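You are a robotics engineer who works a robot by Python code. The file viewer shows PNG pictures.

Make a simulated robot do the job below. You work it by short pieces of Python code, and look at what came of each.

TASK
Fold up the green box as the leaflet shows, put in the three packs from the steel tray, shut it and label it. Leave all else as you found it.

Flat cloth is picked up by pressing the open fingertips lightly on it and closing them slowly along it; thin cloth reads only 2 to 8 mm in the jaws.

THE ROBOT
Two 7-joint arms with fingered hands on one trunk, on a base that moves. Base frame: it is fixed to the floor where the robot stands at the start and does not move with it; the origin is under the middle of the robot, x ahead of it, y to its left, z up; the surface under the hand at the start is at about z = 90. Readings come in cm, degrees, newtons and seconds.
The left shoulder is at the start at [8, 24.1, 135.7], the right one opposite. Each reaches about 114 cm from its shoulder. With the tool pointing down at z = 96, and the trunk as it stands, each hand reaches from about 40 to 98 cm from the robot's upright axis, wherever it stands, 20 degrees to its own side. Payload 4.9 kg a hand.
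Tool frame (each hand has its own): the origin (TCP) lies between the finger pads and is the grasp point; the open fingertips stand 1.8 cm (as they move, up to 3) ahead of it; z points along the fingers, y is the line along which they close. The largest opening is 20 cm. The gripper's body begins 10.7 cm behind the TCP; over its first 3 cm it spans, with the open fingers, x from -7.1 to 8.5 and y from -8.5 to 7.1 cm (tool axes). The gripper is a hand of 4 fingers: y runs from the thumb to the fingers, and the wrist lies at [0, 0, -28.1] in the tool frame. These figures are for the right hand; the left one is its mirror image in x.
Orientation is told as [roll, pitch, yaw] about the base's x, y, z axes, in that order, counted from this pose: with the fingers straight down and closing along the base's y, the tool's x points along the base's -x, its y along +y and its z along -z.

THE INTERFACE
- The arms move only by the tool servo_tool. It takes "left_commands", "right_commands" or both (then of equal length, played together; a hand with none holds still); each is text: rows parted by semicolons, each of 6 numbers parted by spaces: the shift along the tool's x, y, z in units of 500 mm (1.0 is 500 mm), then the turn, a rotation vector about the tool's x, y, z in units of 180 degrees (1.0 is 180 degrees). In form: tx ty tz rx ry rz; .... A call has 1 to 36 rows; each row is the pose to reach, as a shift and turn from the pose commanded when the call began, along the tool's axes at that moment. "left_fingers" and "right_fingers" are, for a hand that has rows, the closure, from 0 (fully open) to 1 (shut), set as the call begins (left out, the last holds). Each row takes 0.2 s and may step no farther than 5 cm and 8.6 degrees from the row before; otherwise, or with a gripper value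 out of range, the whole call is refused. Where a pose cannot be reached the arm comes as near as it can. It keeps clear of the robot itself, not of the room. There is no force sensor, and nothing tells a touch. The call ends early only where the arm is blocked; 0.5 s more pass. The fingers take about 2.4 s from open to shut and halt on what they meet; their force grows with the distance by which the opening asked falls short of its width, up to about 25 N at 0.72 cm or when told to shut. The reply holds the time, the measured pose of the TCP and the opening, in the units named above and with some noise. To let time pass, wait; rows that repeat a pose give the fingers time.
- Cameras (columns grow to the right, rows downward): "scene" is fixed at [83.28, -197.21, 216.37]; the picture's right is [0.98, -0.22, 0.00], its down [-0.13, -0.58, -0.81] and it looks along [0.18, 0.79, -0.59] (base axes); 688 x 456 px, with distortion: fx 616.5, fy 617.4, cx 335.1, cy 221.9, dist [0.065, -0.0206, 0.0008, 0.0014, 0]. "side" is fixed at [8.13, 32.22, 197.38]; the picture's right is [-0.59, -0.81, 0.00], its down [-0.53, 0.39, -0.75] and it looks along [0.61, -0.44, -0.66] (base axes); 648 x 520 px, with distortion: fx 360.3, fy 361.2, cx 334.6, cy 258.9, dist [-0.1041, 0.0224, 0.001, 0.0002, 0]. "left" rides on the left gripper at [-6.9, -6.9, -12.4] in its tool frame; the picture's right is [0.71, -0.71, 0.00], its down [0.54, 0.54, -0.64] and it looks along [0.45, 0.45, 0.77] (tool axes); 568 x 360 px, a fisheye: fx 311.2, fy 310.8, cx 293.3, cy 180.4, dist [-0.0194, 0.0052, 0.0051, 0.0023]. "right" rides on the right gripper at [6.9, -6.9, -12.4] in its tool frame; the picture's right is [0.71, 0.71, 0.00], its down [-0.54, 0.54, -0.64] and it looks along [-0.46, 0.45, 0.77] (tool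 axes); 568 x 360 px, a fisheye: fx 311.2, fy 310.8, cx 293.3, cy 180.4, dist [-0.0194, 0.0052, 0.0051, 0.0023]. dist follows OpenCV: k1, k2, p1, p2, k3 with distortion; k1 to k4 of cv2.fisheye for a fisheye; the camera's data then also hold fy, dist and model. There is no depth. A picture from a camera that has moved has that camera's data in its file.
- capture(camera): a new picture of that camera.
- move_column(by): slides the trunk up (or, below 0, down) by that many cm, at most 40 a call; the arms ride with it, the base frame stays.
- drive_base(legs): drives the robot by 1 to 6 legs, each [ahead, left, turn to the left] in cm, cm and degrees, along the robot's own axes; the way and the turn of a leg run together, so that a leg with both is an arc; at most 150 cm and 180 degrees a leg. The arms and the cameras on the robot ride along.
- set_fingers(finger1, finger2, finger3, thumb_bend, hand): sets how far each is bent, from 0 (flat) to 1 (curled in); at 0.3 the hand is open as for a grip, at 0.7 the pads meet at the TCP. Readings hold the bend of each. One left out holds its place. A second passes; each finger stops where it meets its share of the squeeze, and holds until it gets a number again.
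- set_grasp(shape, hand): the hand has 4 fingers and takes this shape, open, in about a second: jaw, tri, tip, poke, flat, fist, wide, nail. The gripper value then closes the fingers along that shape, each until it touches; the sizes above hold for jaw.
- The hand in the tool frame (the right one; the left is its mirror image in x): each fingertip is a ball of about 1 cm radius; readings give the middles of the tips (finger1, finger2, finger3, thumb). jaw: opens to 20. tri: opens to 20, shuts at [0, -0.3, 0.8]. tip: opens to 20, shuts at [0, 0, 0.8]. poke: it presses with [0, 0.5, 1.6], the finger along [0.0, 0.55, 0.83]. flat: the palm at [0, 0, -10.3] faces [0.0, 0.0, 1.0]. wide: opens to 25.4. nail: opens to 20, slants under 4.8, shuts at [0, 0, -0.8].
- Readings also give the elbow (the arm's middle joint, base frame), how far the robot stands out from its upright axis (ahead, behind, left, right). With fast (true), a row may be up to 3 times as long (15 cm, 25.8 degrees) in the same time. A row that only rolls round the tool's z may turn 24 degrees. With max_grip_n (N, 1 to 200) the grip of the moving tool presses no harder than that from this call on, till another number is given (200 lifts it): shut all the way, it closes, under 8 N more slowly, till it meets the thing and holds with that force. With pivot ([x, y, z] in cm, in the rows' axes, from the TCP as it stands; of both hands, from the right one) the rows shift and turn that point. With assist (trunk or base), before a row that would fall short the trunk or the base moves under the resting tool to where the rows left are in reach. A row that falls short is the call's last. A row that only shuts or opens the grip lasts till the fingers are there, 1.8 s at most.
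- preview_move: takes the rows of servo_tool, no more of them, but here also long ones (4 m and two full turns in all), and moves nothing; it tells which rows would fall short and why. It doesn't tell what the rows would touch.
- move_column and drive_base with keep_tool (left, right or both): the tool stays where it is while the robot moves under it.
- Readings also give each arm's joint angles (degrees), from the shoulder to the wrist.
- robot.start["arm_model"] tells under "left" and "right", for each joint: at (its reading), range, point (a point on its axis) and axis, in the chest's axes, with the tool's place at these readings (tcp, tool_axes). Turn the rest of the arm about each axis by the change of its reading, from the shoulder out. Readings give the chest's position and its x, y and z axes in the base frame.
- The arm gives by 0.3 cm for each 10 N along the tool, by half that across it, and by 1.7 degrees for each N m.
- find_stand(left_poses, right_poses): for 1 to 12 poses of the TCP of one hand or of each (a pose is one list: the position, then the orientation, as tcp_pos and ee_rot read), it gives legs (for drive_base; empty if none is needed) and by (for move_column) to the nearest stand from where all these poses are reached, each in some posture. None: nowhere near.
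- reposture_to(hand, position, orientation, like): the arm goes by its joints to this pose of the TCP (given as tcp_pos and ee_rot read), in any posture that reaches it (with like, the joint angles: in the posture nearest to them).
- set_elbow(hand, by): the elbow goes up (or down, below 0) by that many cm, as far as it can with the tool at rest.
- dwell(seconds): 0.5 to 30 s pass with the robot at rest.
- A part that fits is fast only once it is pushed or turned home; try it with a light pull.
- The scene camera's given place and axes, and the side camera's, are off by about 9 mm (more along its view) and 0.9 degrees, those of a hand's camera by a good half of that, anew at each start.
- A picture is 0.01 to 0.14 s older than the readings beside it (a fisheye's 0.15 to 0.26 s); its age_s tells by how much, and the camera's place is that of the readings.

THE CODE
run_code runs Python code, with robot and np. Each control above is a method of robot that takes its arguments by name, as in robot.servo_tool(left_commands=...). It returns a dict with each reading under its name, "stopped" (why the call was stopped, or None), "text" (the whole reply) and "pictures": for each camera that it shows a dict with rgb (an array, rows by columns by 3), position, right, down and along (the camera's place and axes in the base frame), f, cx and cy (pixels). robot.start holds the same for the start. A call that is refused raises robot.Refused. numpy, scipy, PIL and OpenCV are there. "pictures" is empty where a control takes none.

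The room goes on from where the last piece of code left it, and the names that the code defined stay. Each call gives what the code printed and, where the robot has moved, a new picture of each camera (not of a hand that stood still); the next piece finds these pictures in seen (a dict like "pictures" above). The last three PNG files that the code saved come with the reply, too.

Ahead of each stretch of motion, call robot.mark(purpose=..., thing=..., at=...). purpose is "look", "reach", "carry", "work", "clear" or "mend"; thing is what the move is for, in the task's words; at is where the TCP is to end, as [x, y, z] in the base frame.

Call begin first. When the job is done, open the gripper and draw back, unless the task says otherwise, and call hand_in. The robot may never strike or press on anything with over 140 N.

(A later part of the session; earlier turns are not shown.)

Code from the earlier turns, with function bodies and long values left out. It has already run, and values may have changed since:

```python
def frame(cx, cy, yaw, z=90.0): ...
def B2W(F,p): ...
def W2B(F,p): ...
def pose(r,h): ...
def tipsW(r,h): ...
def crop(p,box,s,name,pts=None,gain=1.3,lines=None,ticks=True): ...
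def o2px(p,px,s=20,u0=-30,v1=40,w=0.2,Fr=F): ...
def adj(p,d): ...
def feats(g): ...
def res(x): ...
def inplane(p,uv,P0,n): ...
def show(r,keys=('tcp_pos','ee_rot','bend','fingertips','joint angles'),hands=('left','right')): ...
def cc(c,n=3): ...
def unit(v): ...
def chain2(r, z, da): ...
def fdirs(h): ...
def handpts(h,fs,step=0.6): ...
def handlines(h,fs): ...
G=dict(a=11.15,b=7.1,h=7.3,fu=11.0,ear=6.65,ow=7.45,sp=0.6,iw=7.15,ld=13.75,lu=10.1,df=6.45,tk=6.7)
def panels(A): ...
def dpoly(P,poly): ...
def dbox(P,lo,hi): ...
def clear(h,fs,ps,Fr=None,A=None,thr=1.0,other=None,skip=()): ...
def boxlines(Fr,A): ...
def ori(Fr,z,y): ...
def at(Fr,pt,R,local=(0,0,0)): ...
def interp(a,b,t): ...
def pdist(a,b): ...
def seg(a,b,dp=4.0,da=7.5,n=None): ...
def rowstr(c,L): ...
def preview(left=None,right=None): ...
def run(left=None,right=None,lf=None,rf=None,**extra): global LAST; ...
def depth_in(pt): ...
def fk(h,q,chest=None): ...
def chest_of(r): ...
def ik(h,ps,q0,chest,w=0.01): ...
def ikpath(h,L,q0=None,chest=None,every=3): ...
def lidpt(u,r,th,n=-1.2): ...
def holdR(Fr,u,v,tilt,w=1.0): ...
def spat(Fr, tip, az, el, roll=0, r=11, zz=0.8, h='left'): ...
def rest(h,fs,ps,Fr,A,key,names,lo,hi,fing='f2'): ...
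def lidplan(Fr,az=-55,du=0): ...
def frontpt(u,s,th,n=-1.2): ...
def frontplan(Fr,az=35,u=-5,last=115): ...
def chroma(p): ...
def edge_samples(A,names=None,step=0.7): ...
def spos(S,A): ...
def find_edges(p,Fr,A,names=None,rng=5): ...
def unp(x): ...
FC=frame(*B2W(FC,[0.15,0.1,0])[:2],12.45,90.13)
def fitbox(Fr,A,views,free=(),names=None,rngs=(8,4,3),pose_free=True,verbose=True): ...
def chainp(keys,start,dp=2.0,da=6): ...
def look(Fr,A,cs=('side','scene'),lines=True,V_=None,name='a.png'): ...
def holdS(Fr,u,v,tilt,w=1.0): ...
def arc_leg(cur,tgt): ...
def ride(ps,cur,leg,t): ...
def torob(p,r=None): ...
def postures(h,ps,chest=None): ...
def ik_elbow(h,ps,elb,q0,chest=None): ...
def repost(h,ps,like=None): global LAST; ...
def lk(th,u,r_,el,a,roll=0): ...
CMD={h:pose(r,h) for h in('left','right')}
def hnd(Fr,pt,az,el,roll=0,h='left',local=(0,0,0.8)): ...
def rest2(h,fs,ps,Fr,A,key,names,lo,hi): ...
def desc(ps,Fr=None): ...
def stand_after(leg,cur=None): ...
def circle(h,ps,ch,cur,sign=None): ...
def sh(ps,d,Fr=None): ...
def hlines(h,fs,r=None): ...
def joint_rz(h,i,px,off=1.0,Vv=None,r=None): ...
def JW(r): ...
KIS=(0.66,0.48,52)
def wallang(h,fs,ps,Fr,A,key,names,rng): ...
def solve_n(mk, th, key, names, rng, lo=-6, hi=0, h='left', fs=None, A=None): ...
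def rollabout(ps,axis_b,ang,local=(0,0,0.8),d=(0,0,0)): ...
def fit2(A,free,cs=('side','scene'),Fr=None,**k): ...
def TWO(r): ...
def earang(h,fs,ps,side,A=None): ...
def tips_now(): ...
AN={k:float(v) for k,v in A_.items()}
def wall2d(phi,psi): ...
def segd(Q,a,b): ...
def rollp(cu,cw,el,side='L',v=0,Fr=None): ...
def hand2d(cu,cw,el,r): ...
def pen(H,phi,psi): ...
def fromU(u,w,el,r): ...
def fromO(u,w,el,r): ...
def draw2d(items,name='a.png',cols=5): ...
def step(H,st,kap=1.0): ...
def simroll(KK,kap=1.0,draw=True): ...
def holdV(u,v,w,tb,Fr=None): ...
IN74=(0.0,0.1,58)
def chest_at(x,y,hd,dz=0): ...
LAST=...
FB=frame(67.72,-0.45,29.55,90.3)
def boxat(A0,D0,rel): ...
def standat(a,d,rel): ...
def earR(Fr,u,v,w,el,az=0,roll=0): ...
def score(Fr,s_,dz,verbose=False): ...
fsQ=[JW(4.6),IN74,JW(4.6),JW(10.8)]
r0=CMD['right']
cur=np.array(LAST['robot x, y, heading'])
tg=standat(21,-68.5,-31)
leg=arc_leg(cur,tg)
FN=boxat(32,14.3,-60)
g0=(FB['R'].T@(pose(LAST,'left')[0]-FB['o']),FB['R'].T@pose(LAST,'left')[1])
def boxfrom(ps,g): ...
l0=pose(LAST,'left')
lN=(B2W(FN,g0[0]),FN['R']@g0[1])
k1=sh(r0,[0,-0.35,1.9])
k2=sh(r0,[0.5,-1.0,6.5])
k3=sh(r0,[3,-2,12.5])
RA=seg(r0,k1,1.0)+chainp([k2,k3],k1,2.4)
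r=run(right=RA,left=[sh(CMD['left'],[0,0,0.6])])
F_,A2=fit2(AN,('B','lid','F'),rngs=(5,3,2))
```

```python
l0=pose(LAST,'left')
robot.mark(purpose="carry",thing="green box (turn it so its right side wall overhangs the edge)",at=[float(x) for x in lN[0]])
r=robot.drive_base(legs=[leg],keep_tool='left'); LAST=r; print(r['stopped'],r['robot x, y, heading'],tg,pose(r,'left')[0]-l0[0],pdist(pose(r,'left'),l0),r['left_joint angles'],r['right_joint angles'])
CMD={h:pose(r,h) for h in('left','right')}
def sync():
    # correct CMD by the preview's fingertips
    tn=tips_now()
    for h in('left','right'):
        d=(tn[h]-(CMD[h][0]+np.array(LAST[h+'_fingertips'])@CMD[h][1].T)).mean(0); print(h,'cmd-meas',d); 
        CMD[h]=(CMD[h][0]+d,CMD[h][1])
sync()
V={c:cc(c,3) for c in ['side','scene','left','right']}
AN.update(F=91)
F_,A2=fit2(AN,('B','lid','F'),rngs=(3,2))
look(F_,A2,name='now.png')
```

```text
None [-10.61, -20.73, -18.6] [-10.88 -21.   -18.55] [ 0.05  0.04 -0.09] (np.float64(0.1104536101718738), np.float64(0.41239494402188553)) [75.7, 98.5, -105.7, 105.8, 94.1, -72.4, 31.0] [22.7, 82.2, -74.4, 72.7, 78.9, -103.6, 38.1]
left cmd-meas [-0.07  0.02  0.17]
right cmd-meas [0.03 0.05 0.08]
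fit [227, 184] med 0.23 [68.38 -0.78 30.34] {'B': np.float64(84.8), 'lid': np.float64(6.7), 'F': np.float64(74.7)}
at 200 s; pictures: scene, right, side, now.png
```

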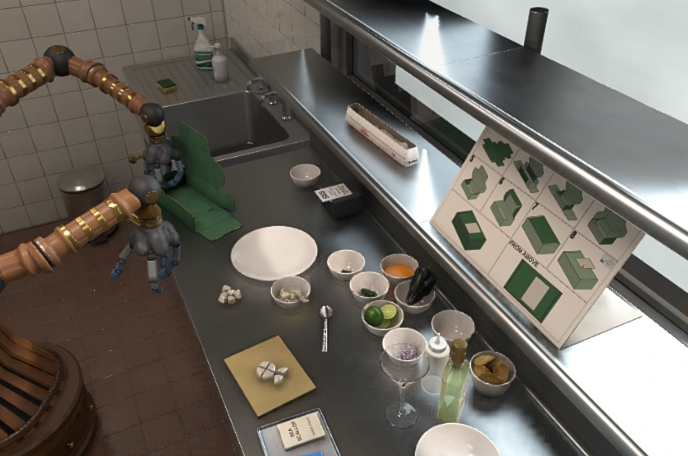

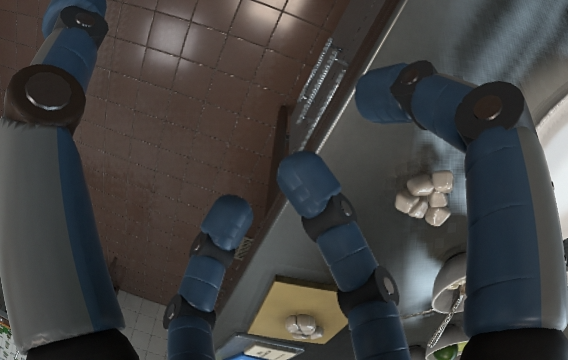

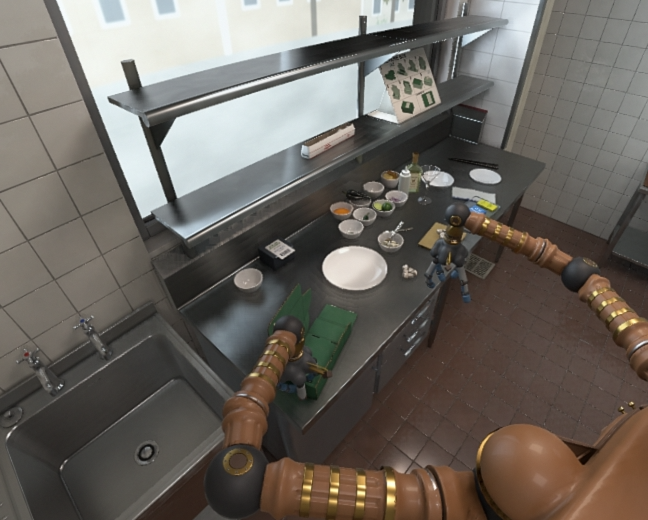

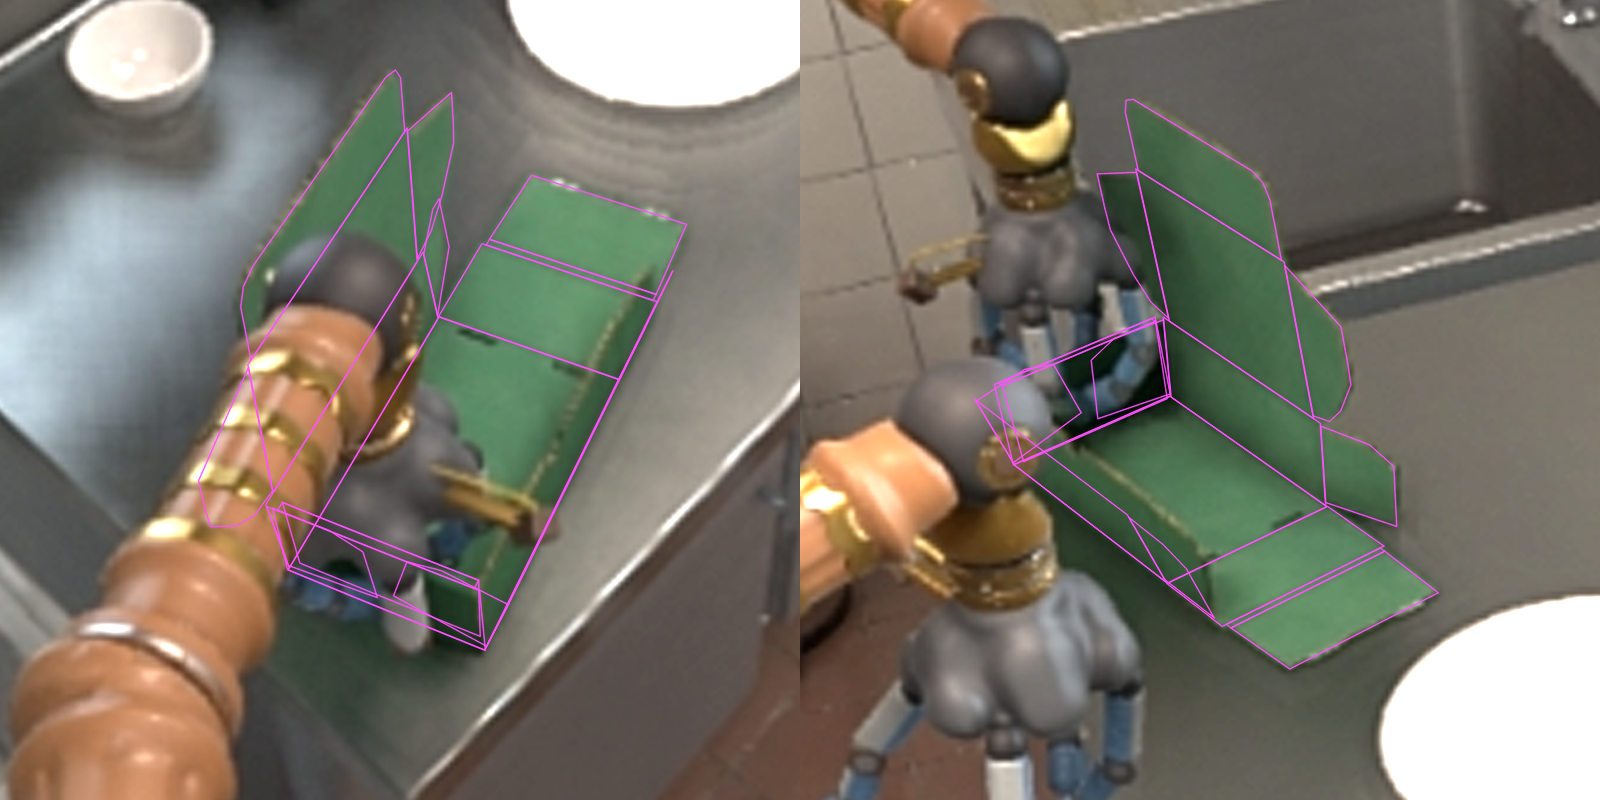

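```python
zL=CMD['left'][0][2]
lN2=(np.r_[lN[0][:2],zL],lN[1])
LA=[sh(p_,[0,0,0.35]) for p_ in seg(CMD['left'],lN2,2.0,4.5)]; LA.append(lN2)
e0=earR(FN,29,0,10,25)
RA=seg(CMD['right'],e0,n=len(LA)); print(len(LA),pdist(CMD['right'],e0))
for i in range(0,len(LA),3):
    Fx=boxfrom(LA[i],g0); print(i,np.round(W2B(FC,RA[i][0]),1),clear('right',fsQ,RA[i],Fx,AN,2))
t=preview(left=LA,right=RA); print(t)
if t.startswith('every'):
    r=run(left=LA,right=RA); print(r['left_fingertips'])
    V={c:cc(c,3) for c in ['side','scene','left','right']}
    F_,A2=fit2(AN,('B','lid'),Fr=boxfrom(pose(r,'left'),g0),rngs=(6,4,3,2)); print(FN['o'],FN['yaw'])
    look(F_,A2,name='now.png')
```

```text
19 (np.float64(25.088985075170108), np.float64(75.0472169205415))
0 [69.6 -5.1 13. ] {}
3 [65.8 -6.1 12.6] {}
6 [62.  -7.2 12.2] {}
9 [58.2 -8.3 11.8] {}
12 [54.4 -9.3 11.3] {}
15 [ 50.7 -10.4  10.9] {}
18 [ 46.9 -11.4  10.5] {}
every row is in reach
left fingertips at the last pose, as now bent (base frame): [[78.7, -6.8, 93.9], [79.7, -7.8, 94.0], [81.5, -6.2, 94.0], [80.2, -5.0, 93.8]]
right fingertips at the last pose, as now bent (base frame): [[52.6, -32.0, 104.7], [50.6, -33.9, 100.5], [49.4, -34.9, 95.7], [42.2, -24.7, 100.5]]
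left err [ 0.06 -0.14  0.  ] 0.2 pos [80.21 -6.72 93.91] j [45.9, 91.4, -101.2, 68.3, 95.5, -79.9, -52.3]
right err [-0.08 -0.12 -0.22] 0.3 pos [ 50.33 -34.08 100.42] j [53.5, 28.0, -78.1, 128.1, 49.3, -64.4, 78.0]
[[-1.52, 0.24, -0.03], [-0.37, 1.18, -0.07], [1.33, -0.45, -0.05], [0.0, -1.72, 0.12]]
fit [216, 205] med 0.46 [ 72.6  -14.67 -47.11] {'B': np.float64(84.5), 'lid': np.float64(6.9)}
[ 72.35 -13.89  90.3 ] -47.55
at 205 s; pictures: scene, right, left, side, now.png
```

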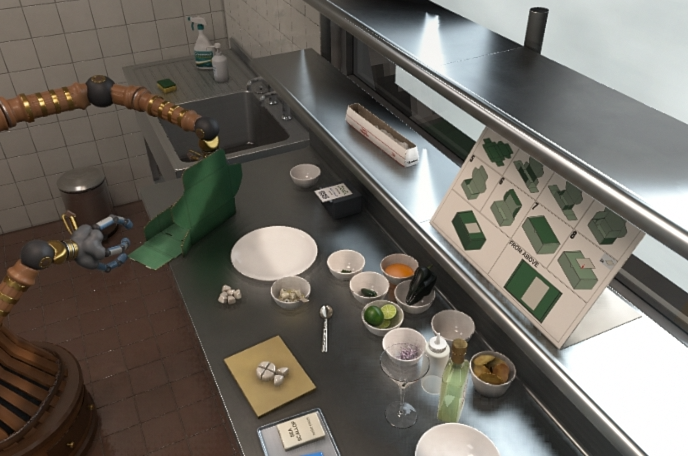

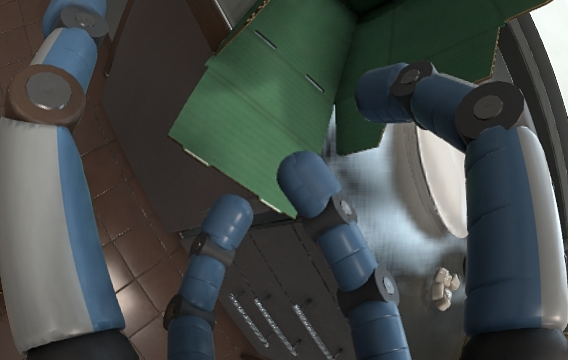

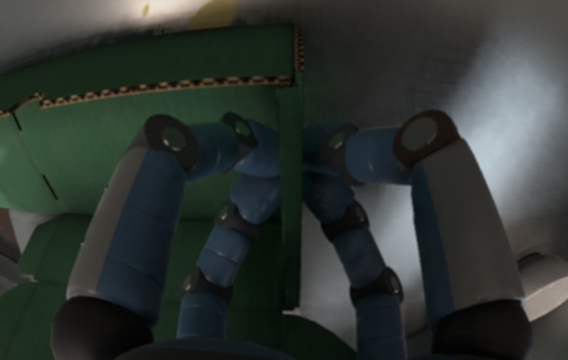

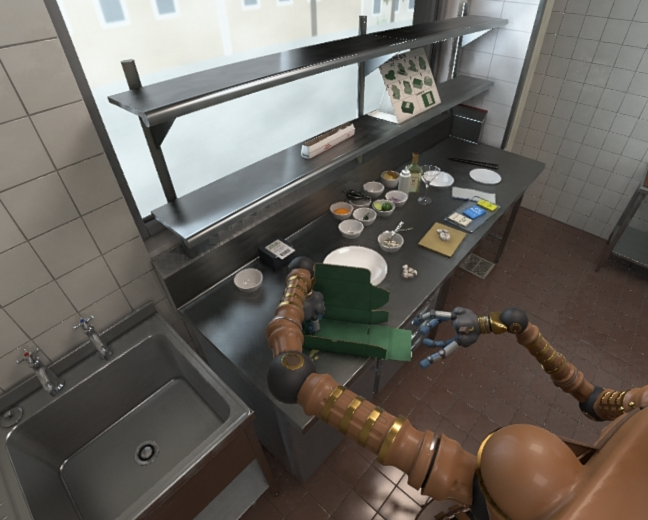

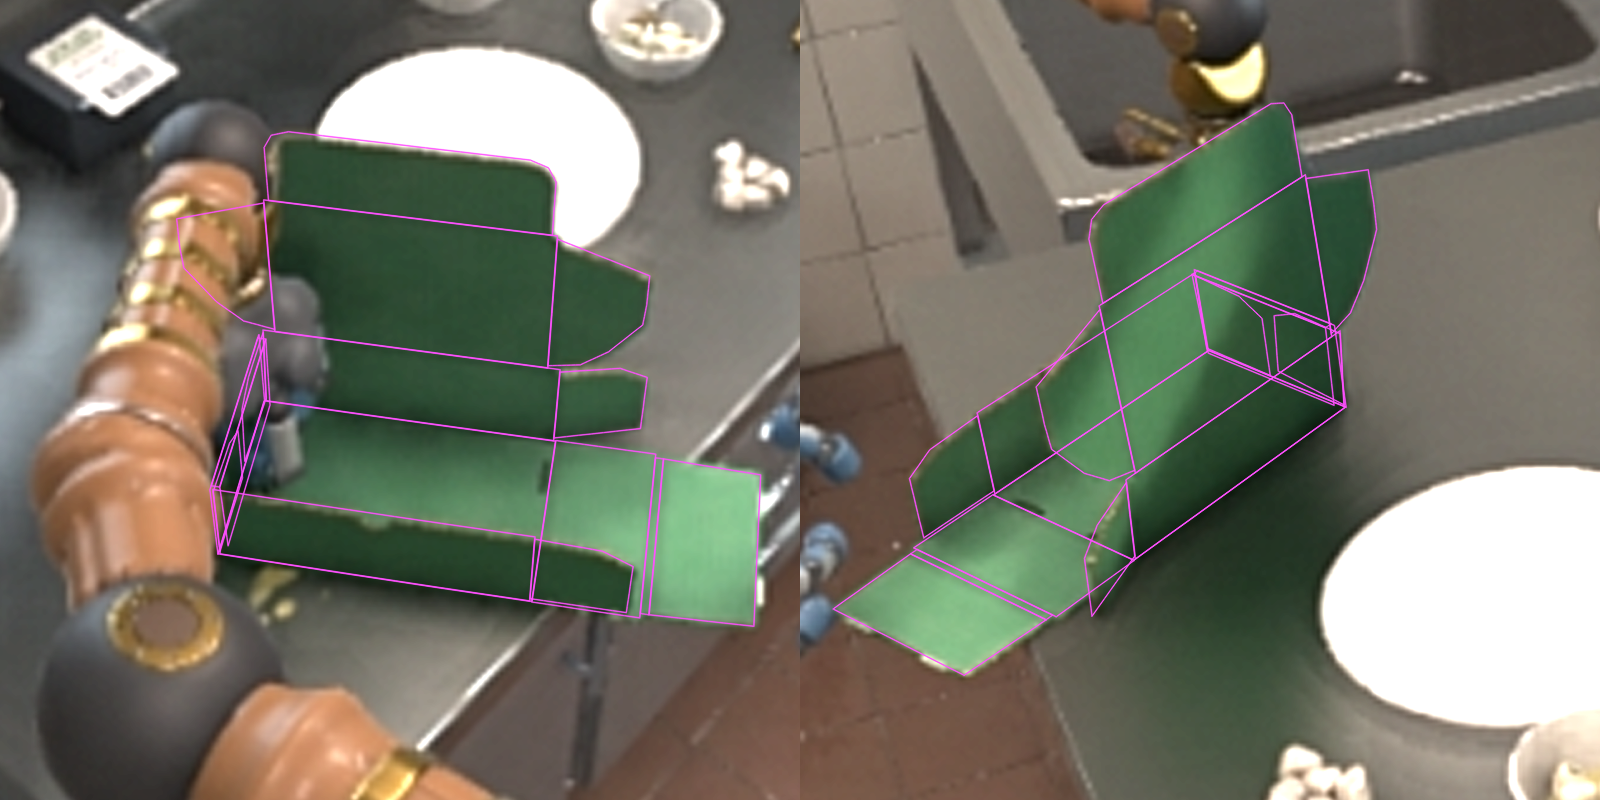

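```python
from PIL import Image
V={c:cc(c) for c in ('side','scene','left','right')}
Image.fromarray(V['side']['rgb']).resize((1296,1040),Image.LANCZOS).save('s1.png')
Image.fromarray(V['scene']['rgb']).resize((1376,912),Image.LANCZOS).save('s2.png')
a=np.vstack([V['left']['rgb'],V['right']['rgb']]); Image.fromarray(a).resize((1136,1440),Image.LANCZOS).save('s3.png')
```

```text
at 205 s; pictures: s1.png, s2.png, s3.png
```

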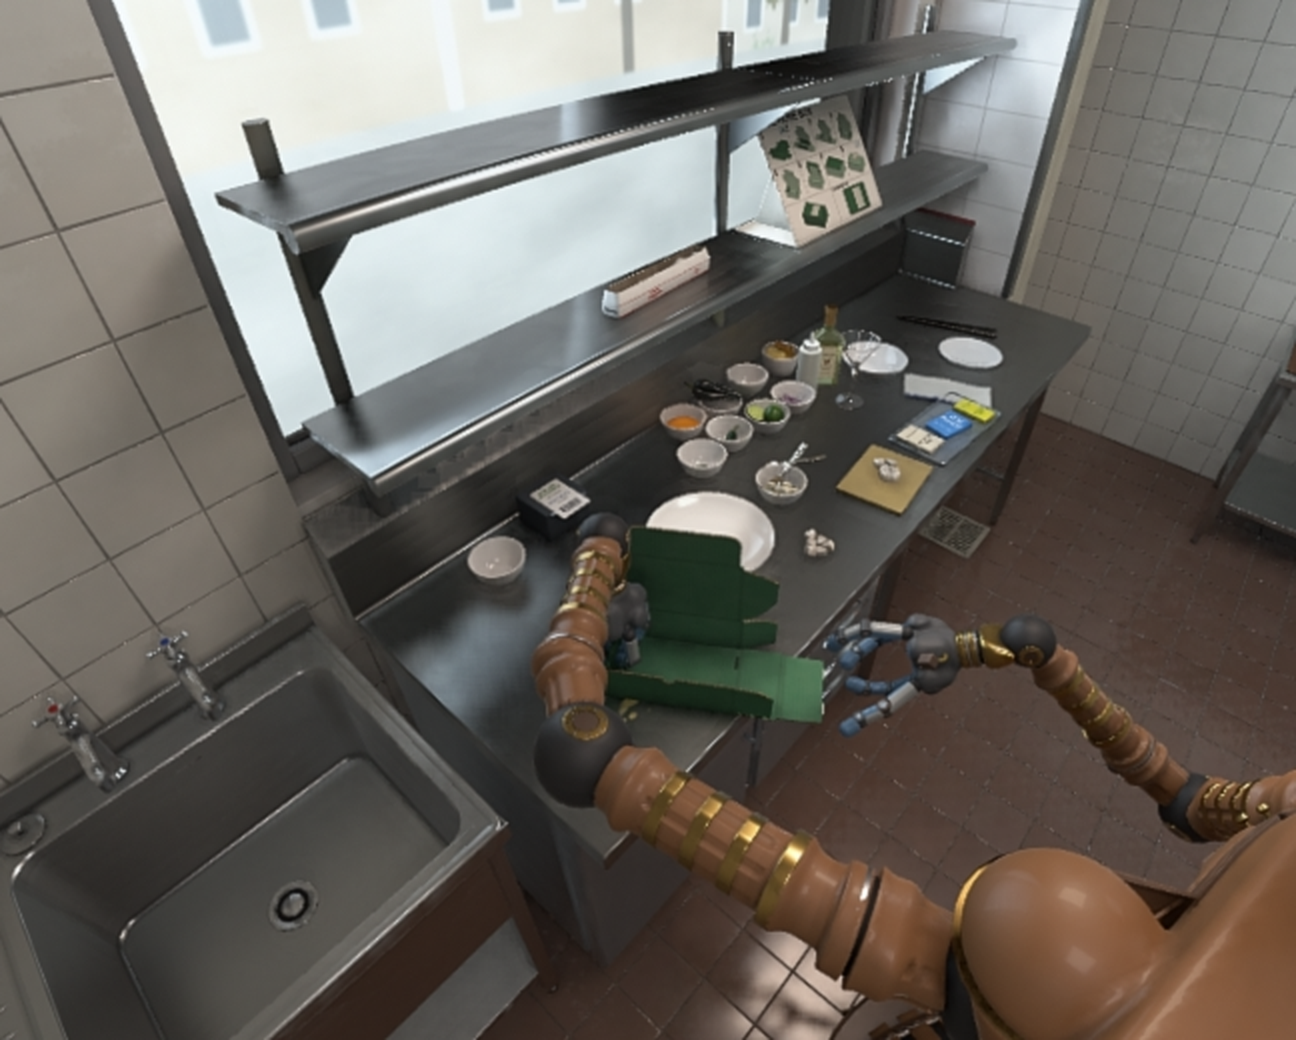

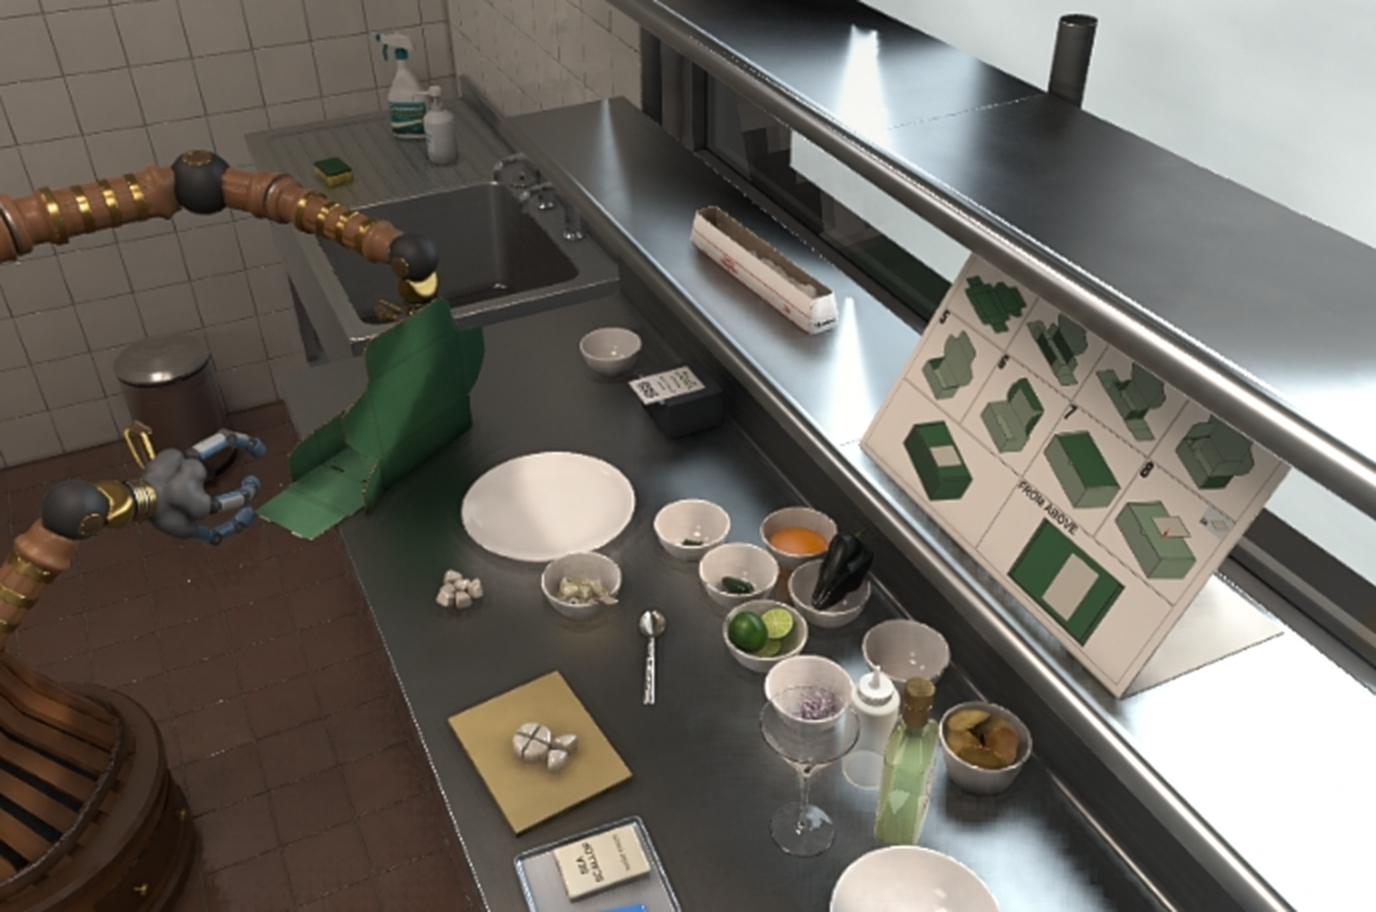

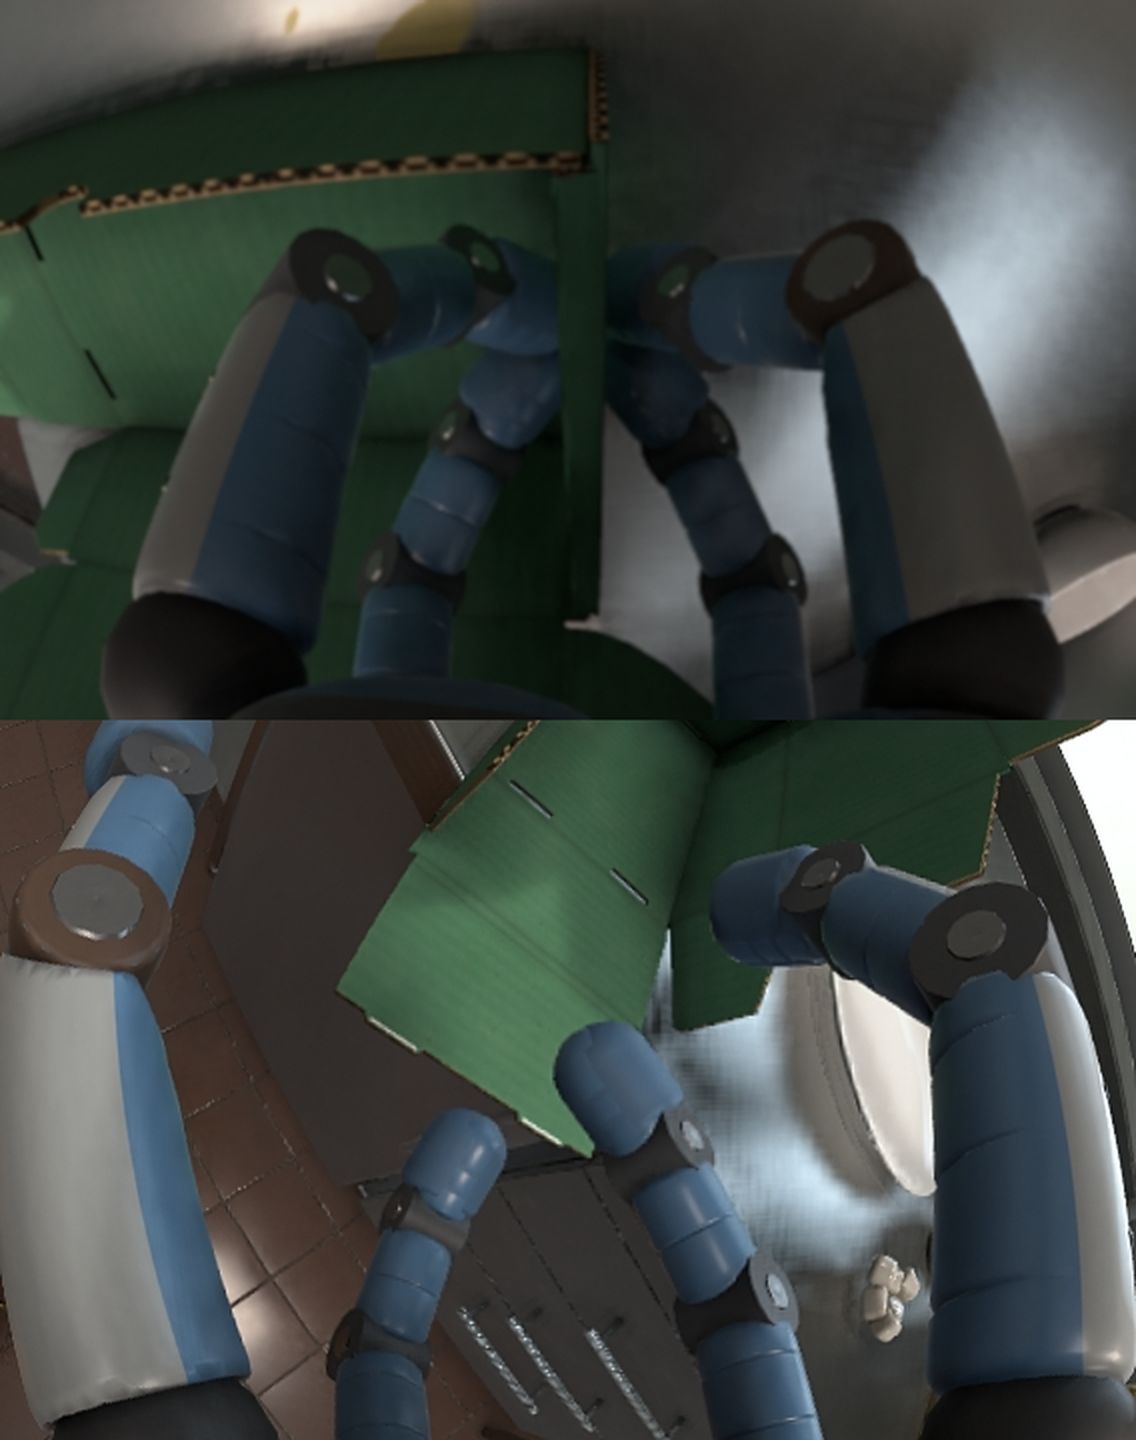

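```python
print(desc(CMD['left'],FN))
k1=rollp(-10.6,3.0,90,Fr=FN); k2=rollp(-9.9,2.2,90,Fr=FN); k3=rollp(-9.2,1.6,90,Fr=FN); k4=rollp(-8.85,1.1,90,Fr=FN); k5=rollp(-8.85,0.6,90,Fr=FN); k6=rollp(-8.85,0.25,90,Fr=FN)
L=[CMD['left'],k1,interp(k1,k2,.5),k2,k3,k4,k5,k6]
print(clear('left',[JW(5)]*4,k4,FN,AN))
robot.mark(purpose='work',thing='green box: hold its floor down',at=list(k6[0]))
r=run(left=L,lf=0.6)
print(W2B(FN,tipsW(r,'left')))
V={c:cc(c) for c in ('side','scene','left','right')}
look(FN,AN,name='x.png')
a=np.vstack([V['left']['rgb'],V['right']['rgb']]); Image.fromarray(np.clip(a*1.4,0,255).astype(np.uint8)).resize((1136,1440),Image.LANCZOS).save('s3.png')
```

```text
tip [-10.7  -0.1   2.8] az 135 el 90 y [0.71 0.7  0.  ]
{'counter': (0.25, 'f0d'), 'base': (-0.0, 'f0d'), 'F': (-0.01, 'f0p'), 'eFL': (0.29, 'f3d'), 'B': (0.71, 'f1p'), 'eBL': (0.29, 'f2d'), 'lid': (0.76, 'body'), 'dL': (0.94, 'body'), 'oL': (0.14, 'f3d'), 'iL': (0.74, 'f3d')}
left err [ 0.14 -0.11  0.69] 0.9 pos [79.02 -8.03 92.04] j [45.7, 90.2, -102.1, 69.6, 95.3, -78.6, -50.7]
[[ -5.46  -3.4    1.14]
 [ -5.6    3.62   1.16]
 [-12.42   3.71   0.88]
 [-12.37  -3.33   0.86]]
at 208 s; pictures: scene, left, side, x.png, s3.png
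```

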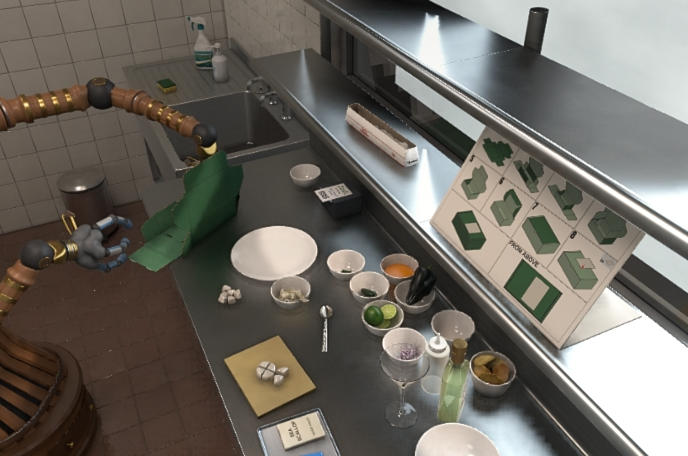

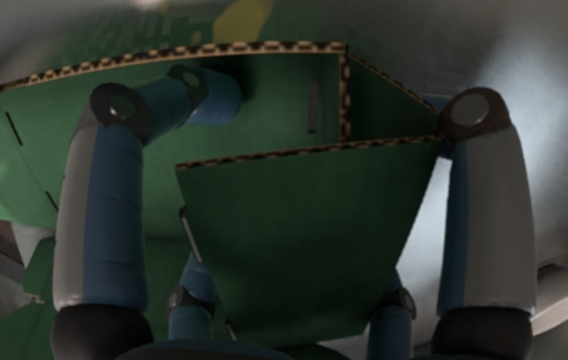

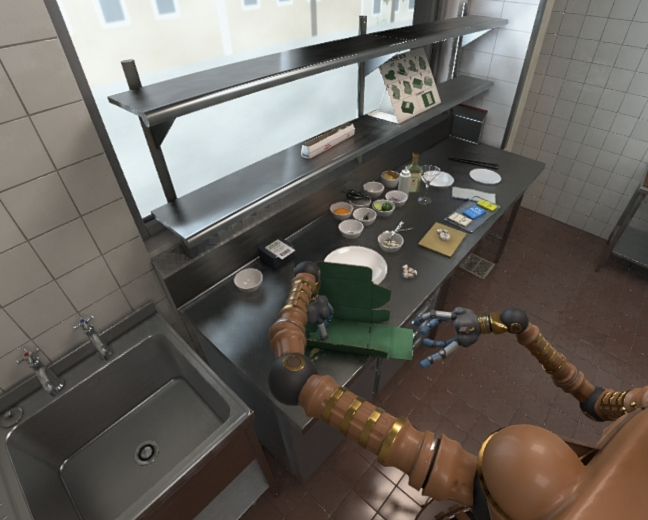

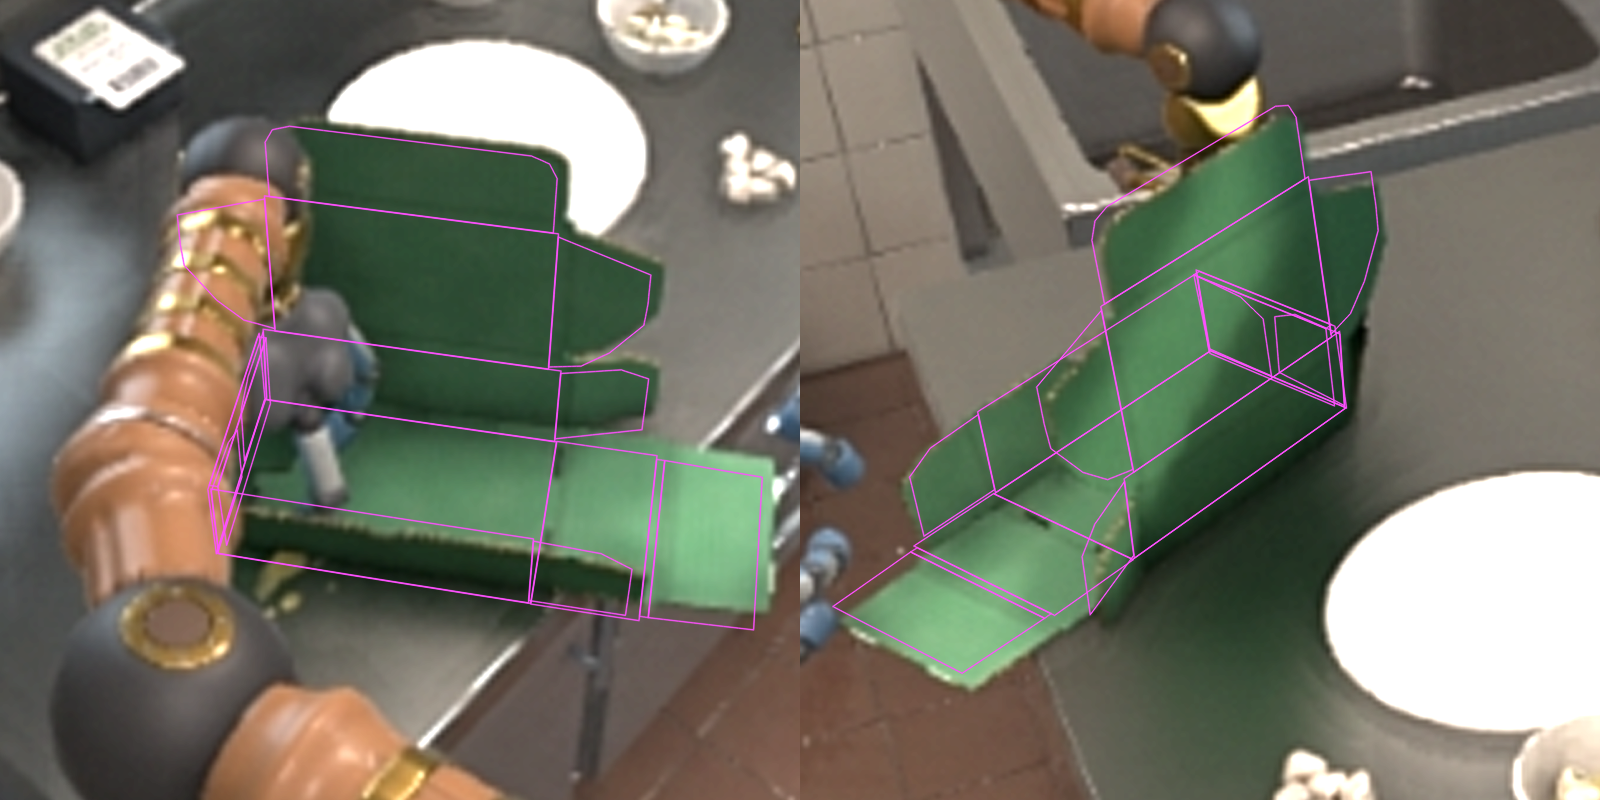

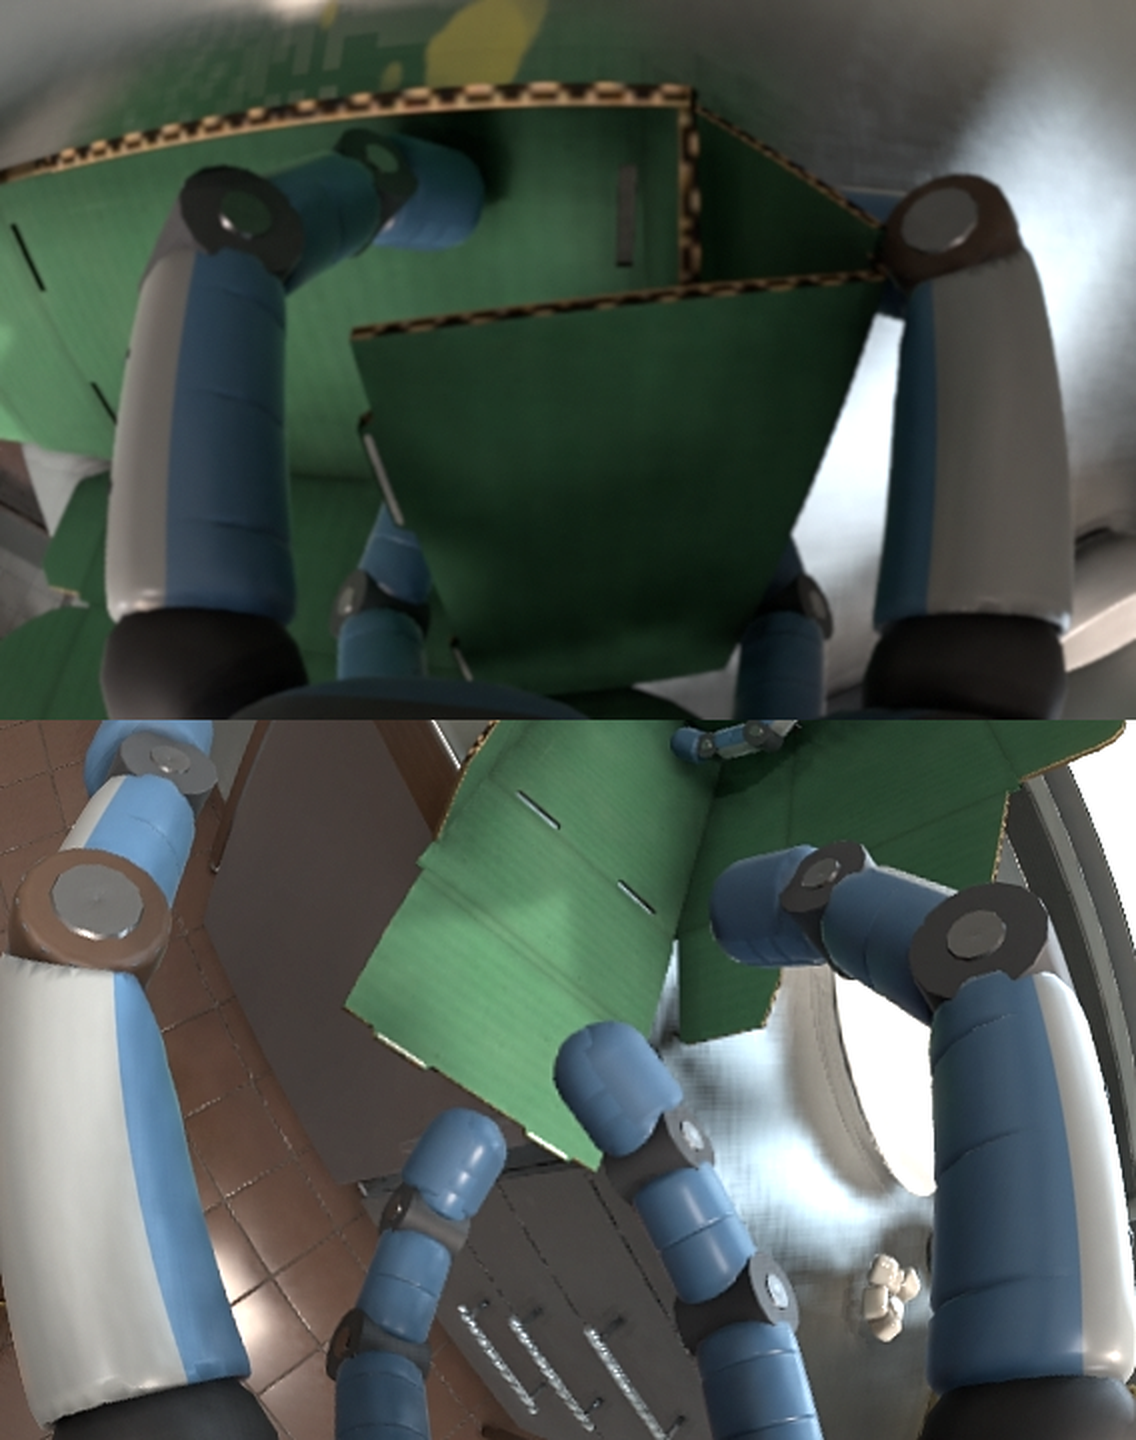

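```python
print(LAST['text'])
print([k for k in LAST.keys()])
print(G)
V={c:cc(c,6) for c in ('side','scene','left','right')}
crop(V['left'],(150,20,470,280),4,'a.png',None,2.2)
crop(V['right'],(150,0,420,240),5,'b.png',None,1.2)
import os,glob
print(os.getcwd(), sorted(glob.glob('*')))
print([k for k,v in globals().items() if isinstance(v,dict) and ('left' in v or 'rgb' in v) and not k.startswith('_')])
```

```text
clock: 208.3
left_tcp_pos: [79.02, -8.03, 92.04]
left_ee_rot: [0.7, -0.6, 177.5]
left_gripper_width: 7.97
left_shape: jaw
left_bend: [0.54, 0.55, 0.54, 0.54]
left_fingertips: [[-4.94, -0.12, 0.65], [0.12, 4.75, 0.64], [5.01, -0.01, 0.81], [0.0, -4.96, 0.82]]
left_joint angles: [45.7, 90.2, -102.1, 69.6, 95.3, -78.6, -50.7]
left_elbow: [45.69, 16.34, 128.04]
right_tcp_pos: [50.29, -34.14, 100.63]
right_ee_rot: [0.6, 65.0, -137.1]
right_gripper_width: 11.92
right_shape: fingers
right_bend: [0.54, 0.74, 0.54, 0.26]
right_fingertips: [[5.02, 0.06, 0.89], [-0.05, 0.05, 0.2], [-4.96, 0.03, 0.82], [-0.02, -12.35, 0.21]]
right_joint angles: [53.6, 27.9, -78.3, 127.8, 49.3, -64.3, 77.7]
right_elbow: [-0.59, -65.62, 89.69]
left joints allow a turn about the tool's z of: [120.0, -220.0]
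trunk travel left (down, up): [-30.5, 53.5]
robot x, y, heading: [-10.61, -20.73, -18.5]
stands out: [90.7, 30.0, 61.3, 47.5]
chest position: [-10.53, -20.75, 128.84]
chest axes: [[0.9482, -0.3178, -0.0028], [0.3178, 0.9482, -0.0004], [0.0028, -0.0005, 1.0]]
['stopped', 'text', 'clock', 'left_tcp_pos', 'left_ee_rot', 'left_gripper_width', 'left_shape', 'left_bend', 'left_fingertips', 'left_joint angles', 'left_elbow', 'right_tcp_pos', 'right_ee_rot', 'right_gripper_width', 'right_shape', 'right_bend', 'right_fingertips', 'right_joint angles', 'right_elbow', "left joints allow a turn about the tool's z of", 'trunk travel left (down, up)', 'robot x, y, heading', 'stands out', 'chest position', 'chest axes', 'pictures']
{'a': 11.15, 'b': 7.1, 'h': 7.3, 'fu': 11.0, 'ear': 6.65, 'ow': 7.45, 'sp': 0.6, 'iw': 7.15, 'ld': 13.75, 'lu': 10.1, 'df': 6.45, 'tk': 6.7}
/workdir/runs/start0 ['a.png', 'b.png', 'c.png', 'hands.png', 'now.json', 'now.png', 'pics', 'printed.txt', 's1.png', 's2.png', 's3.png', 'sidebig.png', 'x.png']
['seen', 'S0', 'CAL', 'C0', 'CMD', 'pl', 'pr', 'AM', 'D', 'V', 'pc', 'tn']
at 208 s; pictures: a.png, b.png
```

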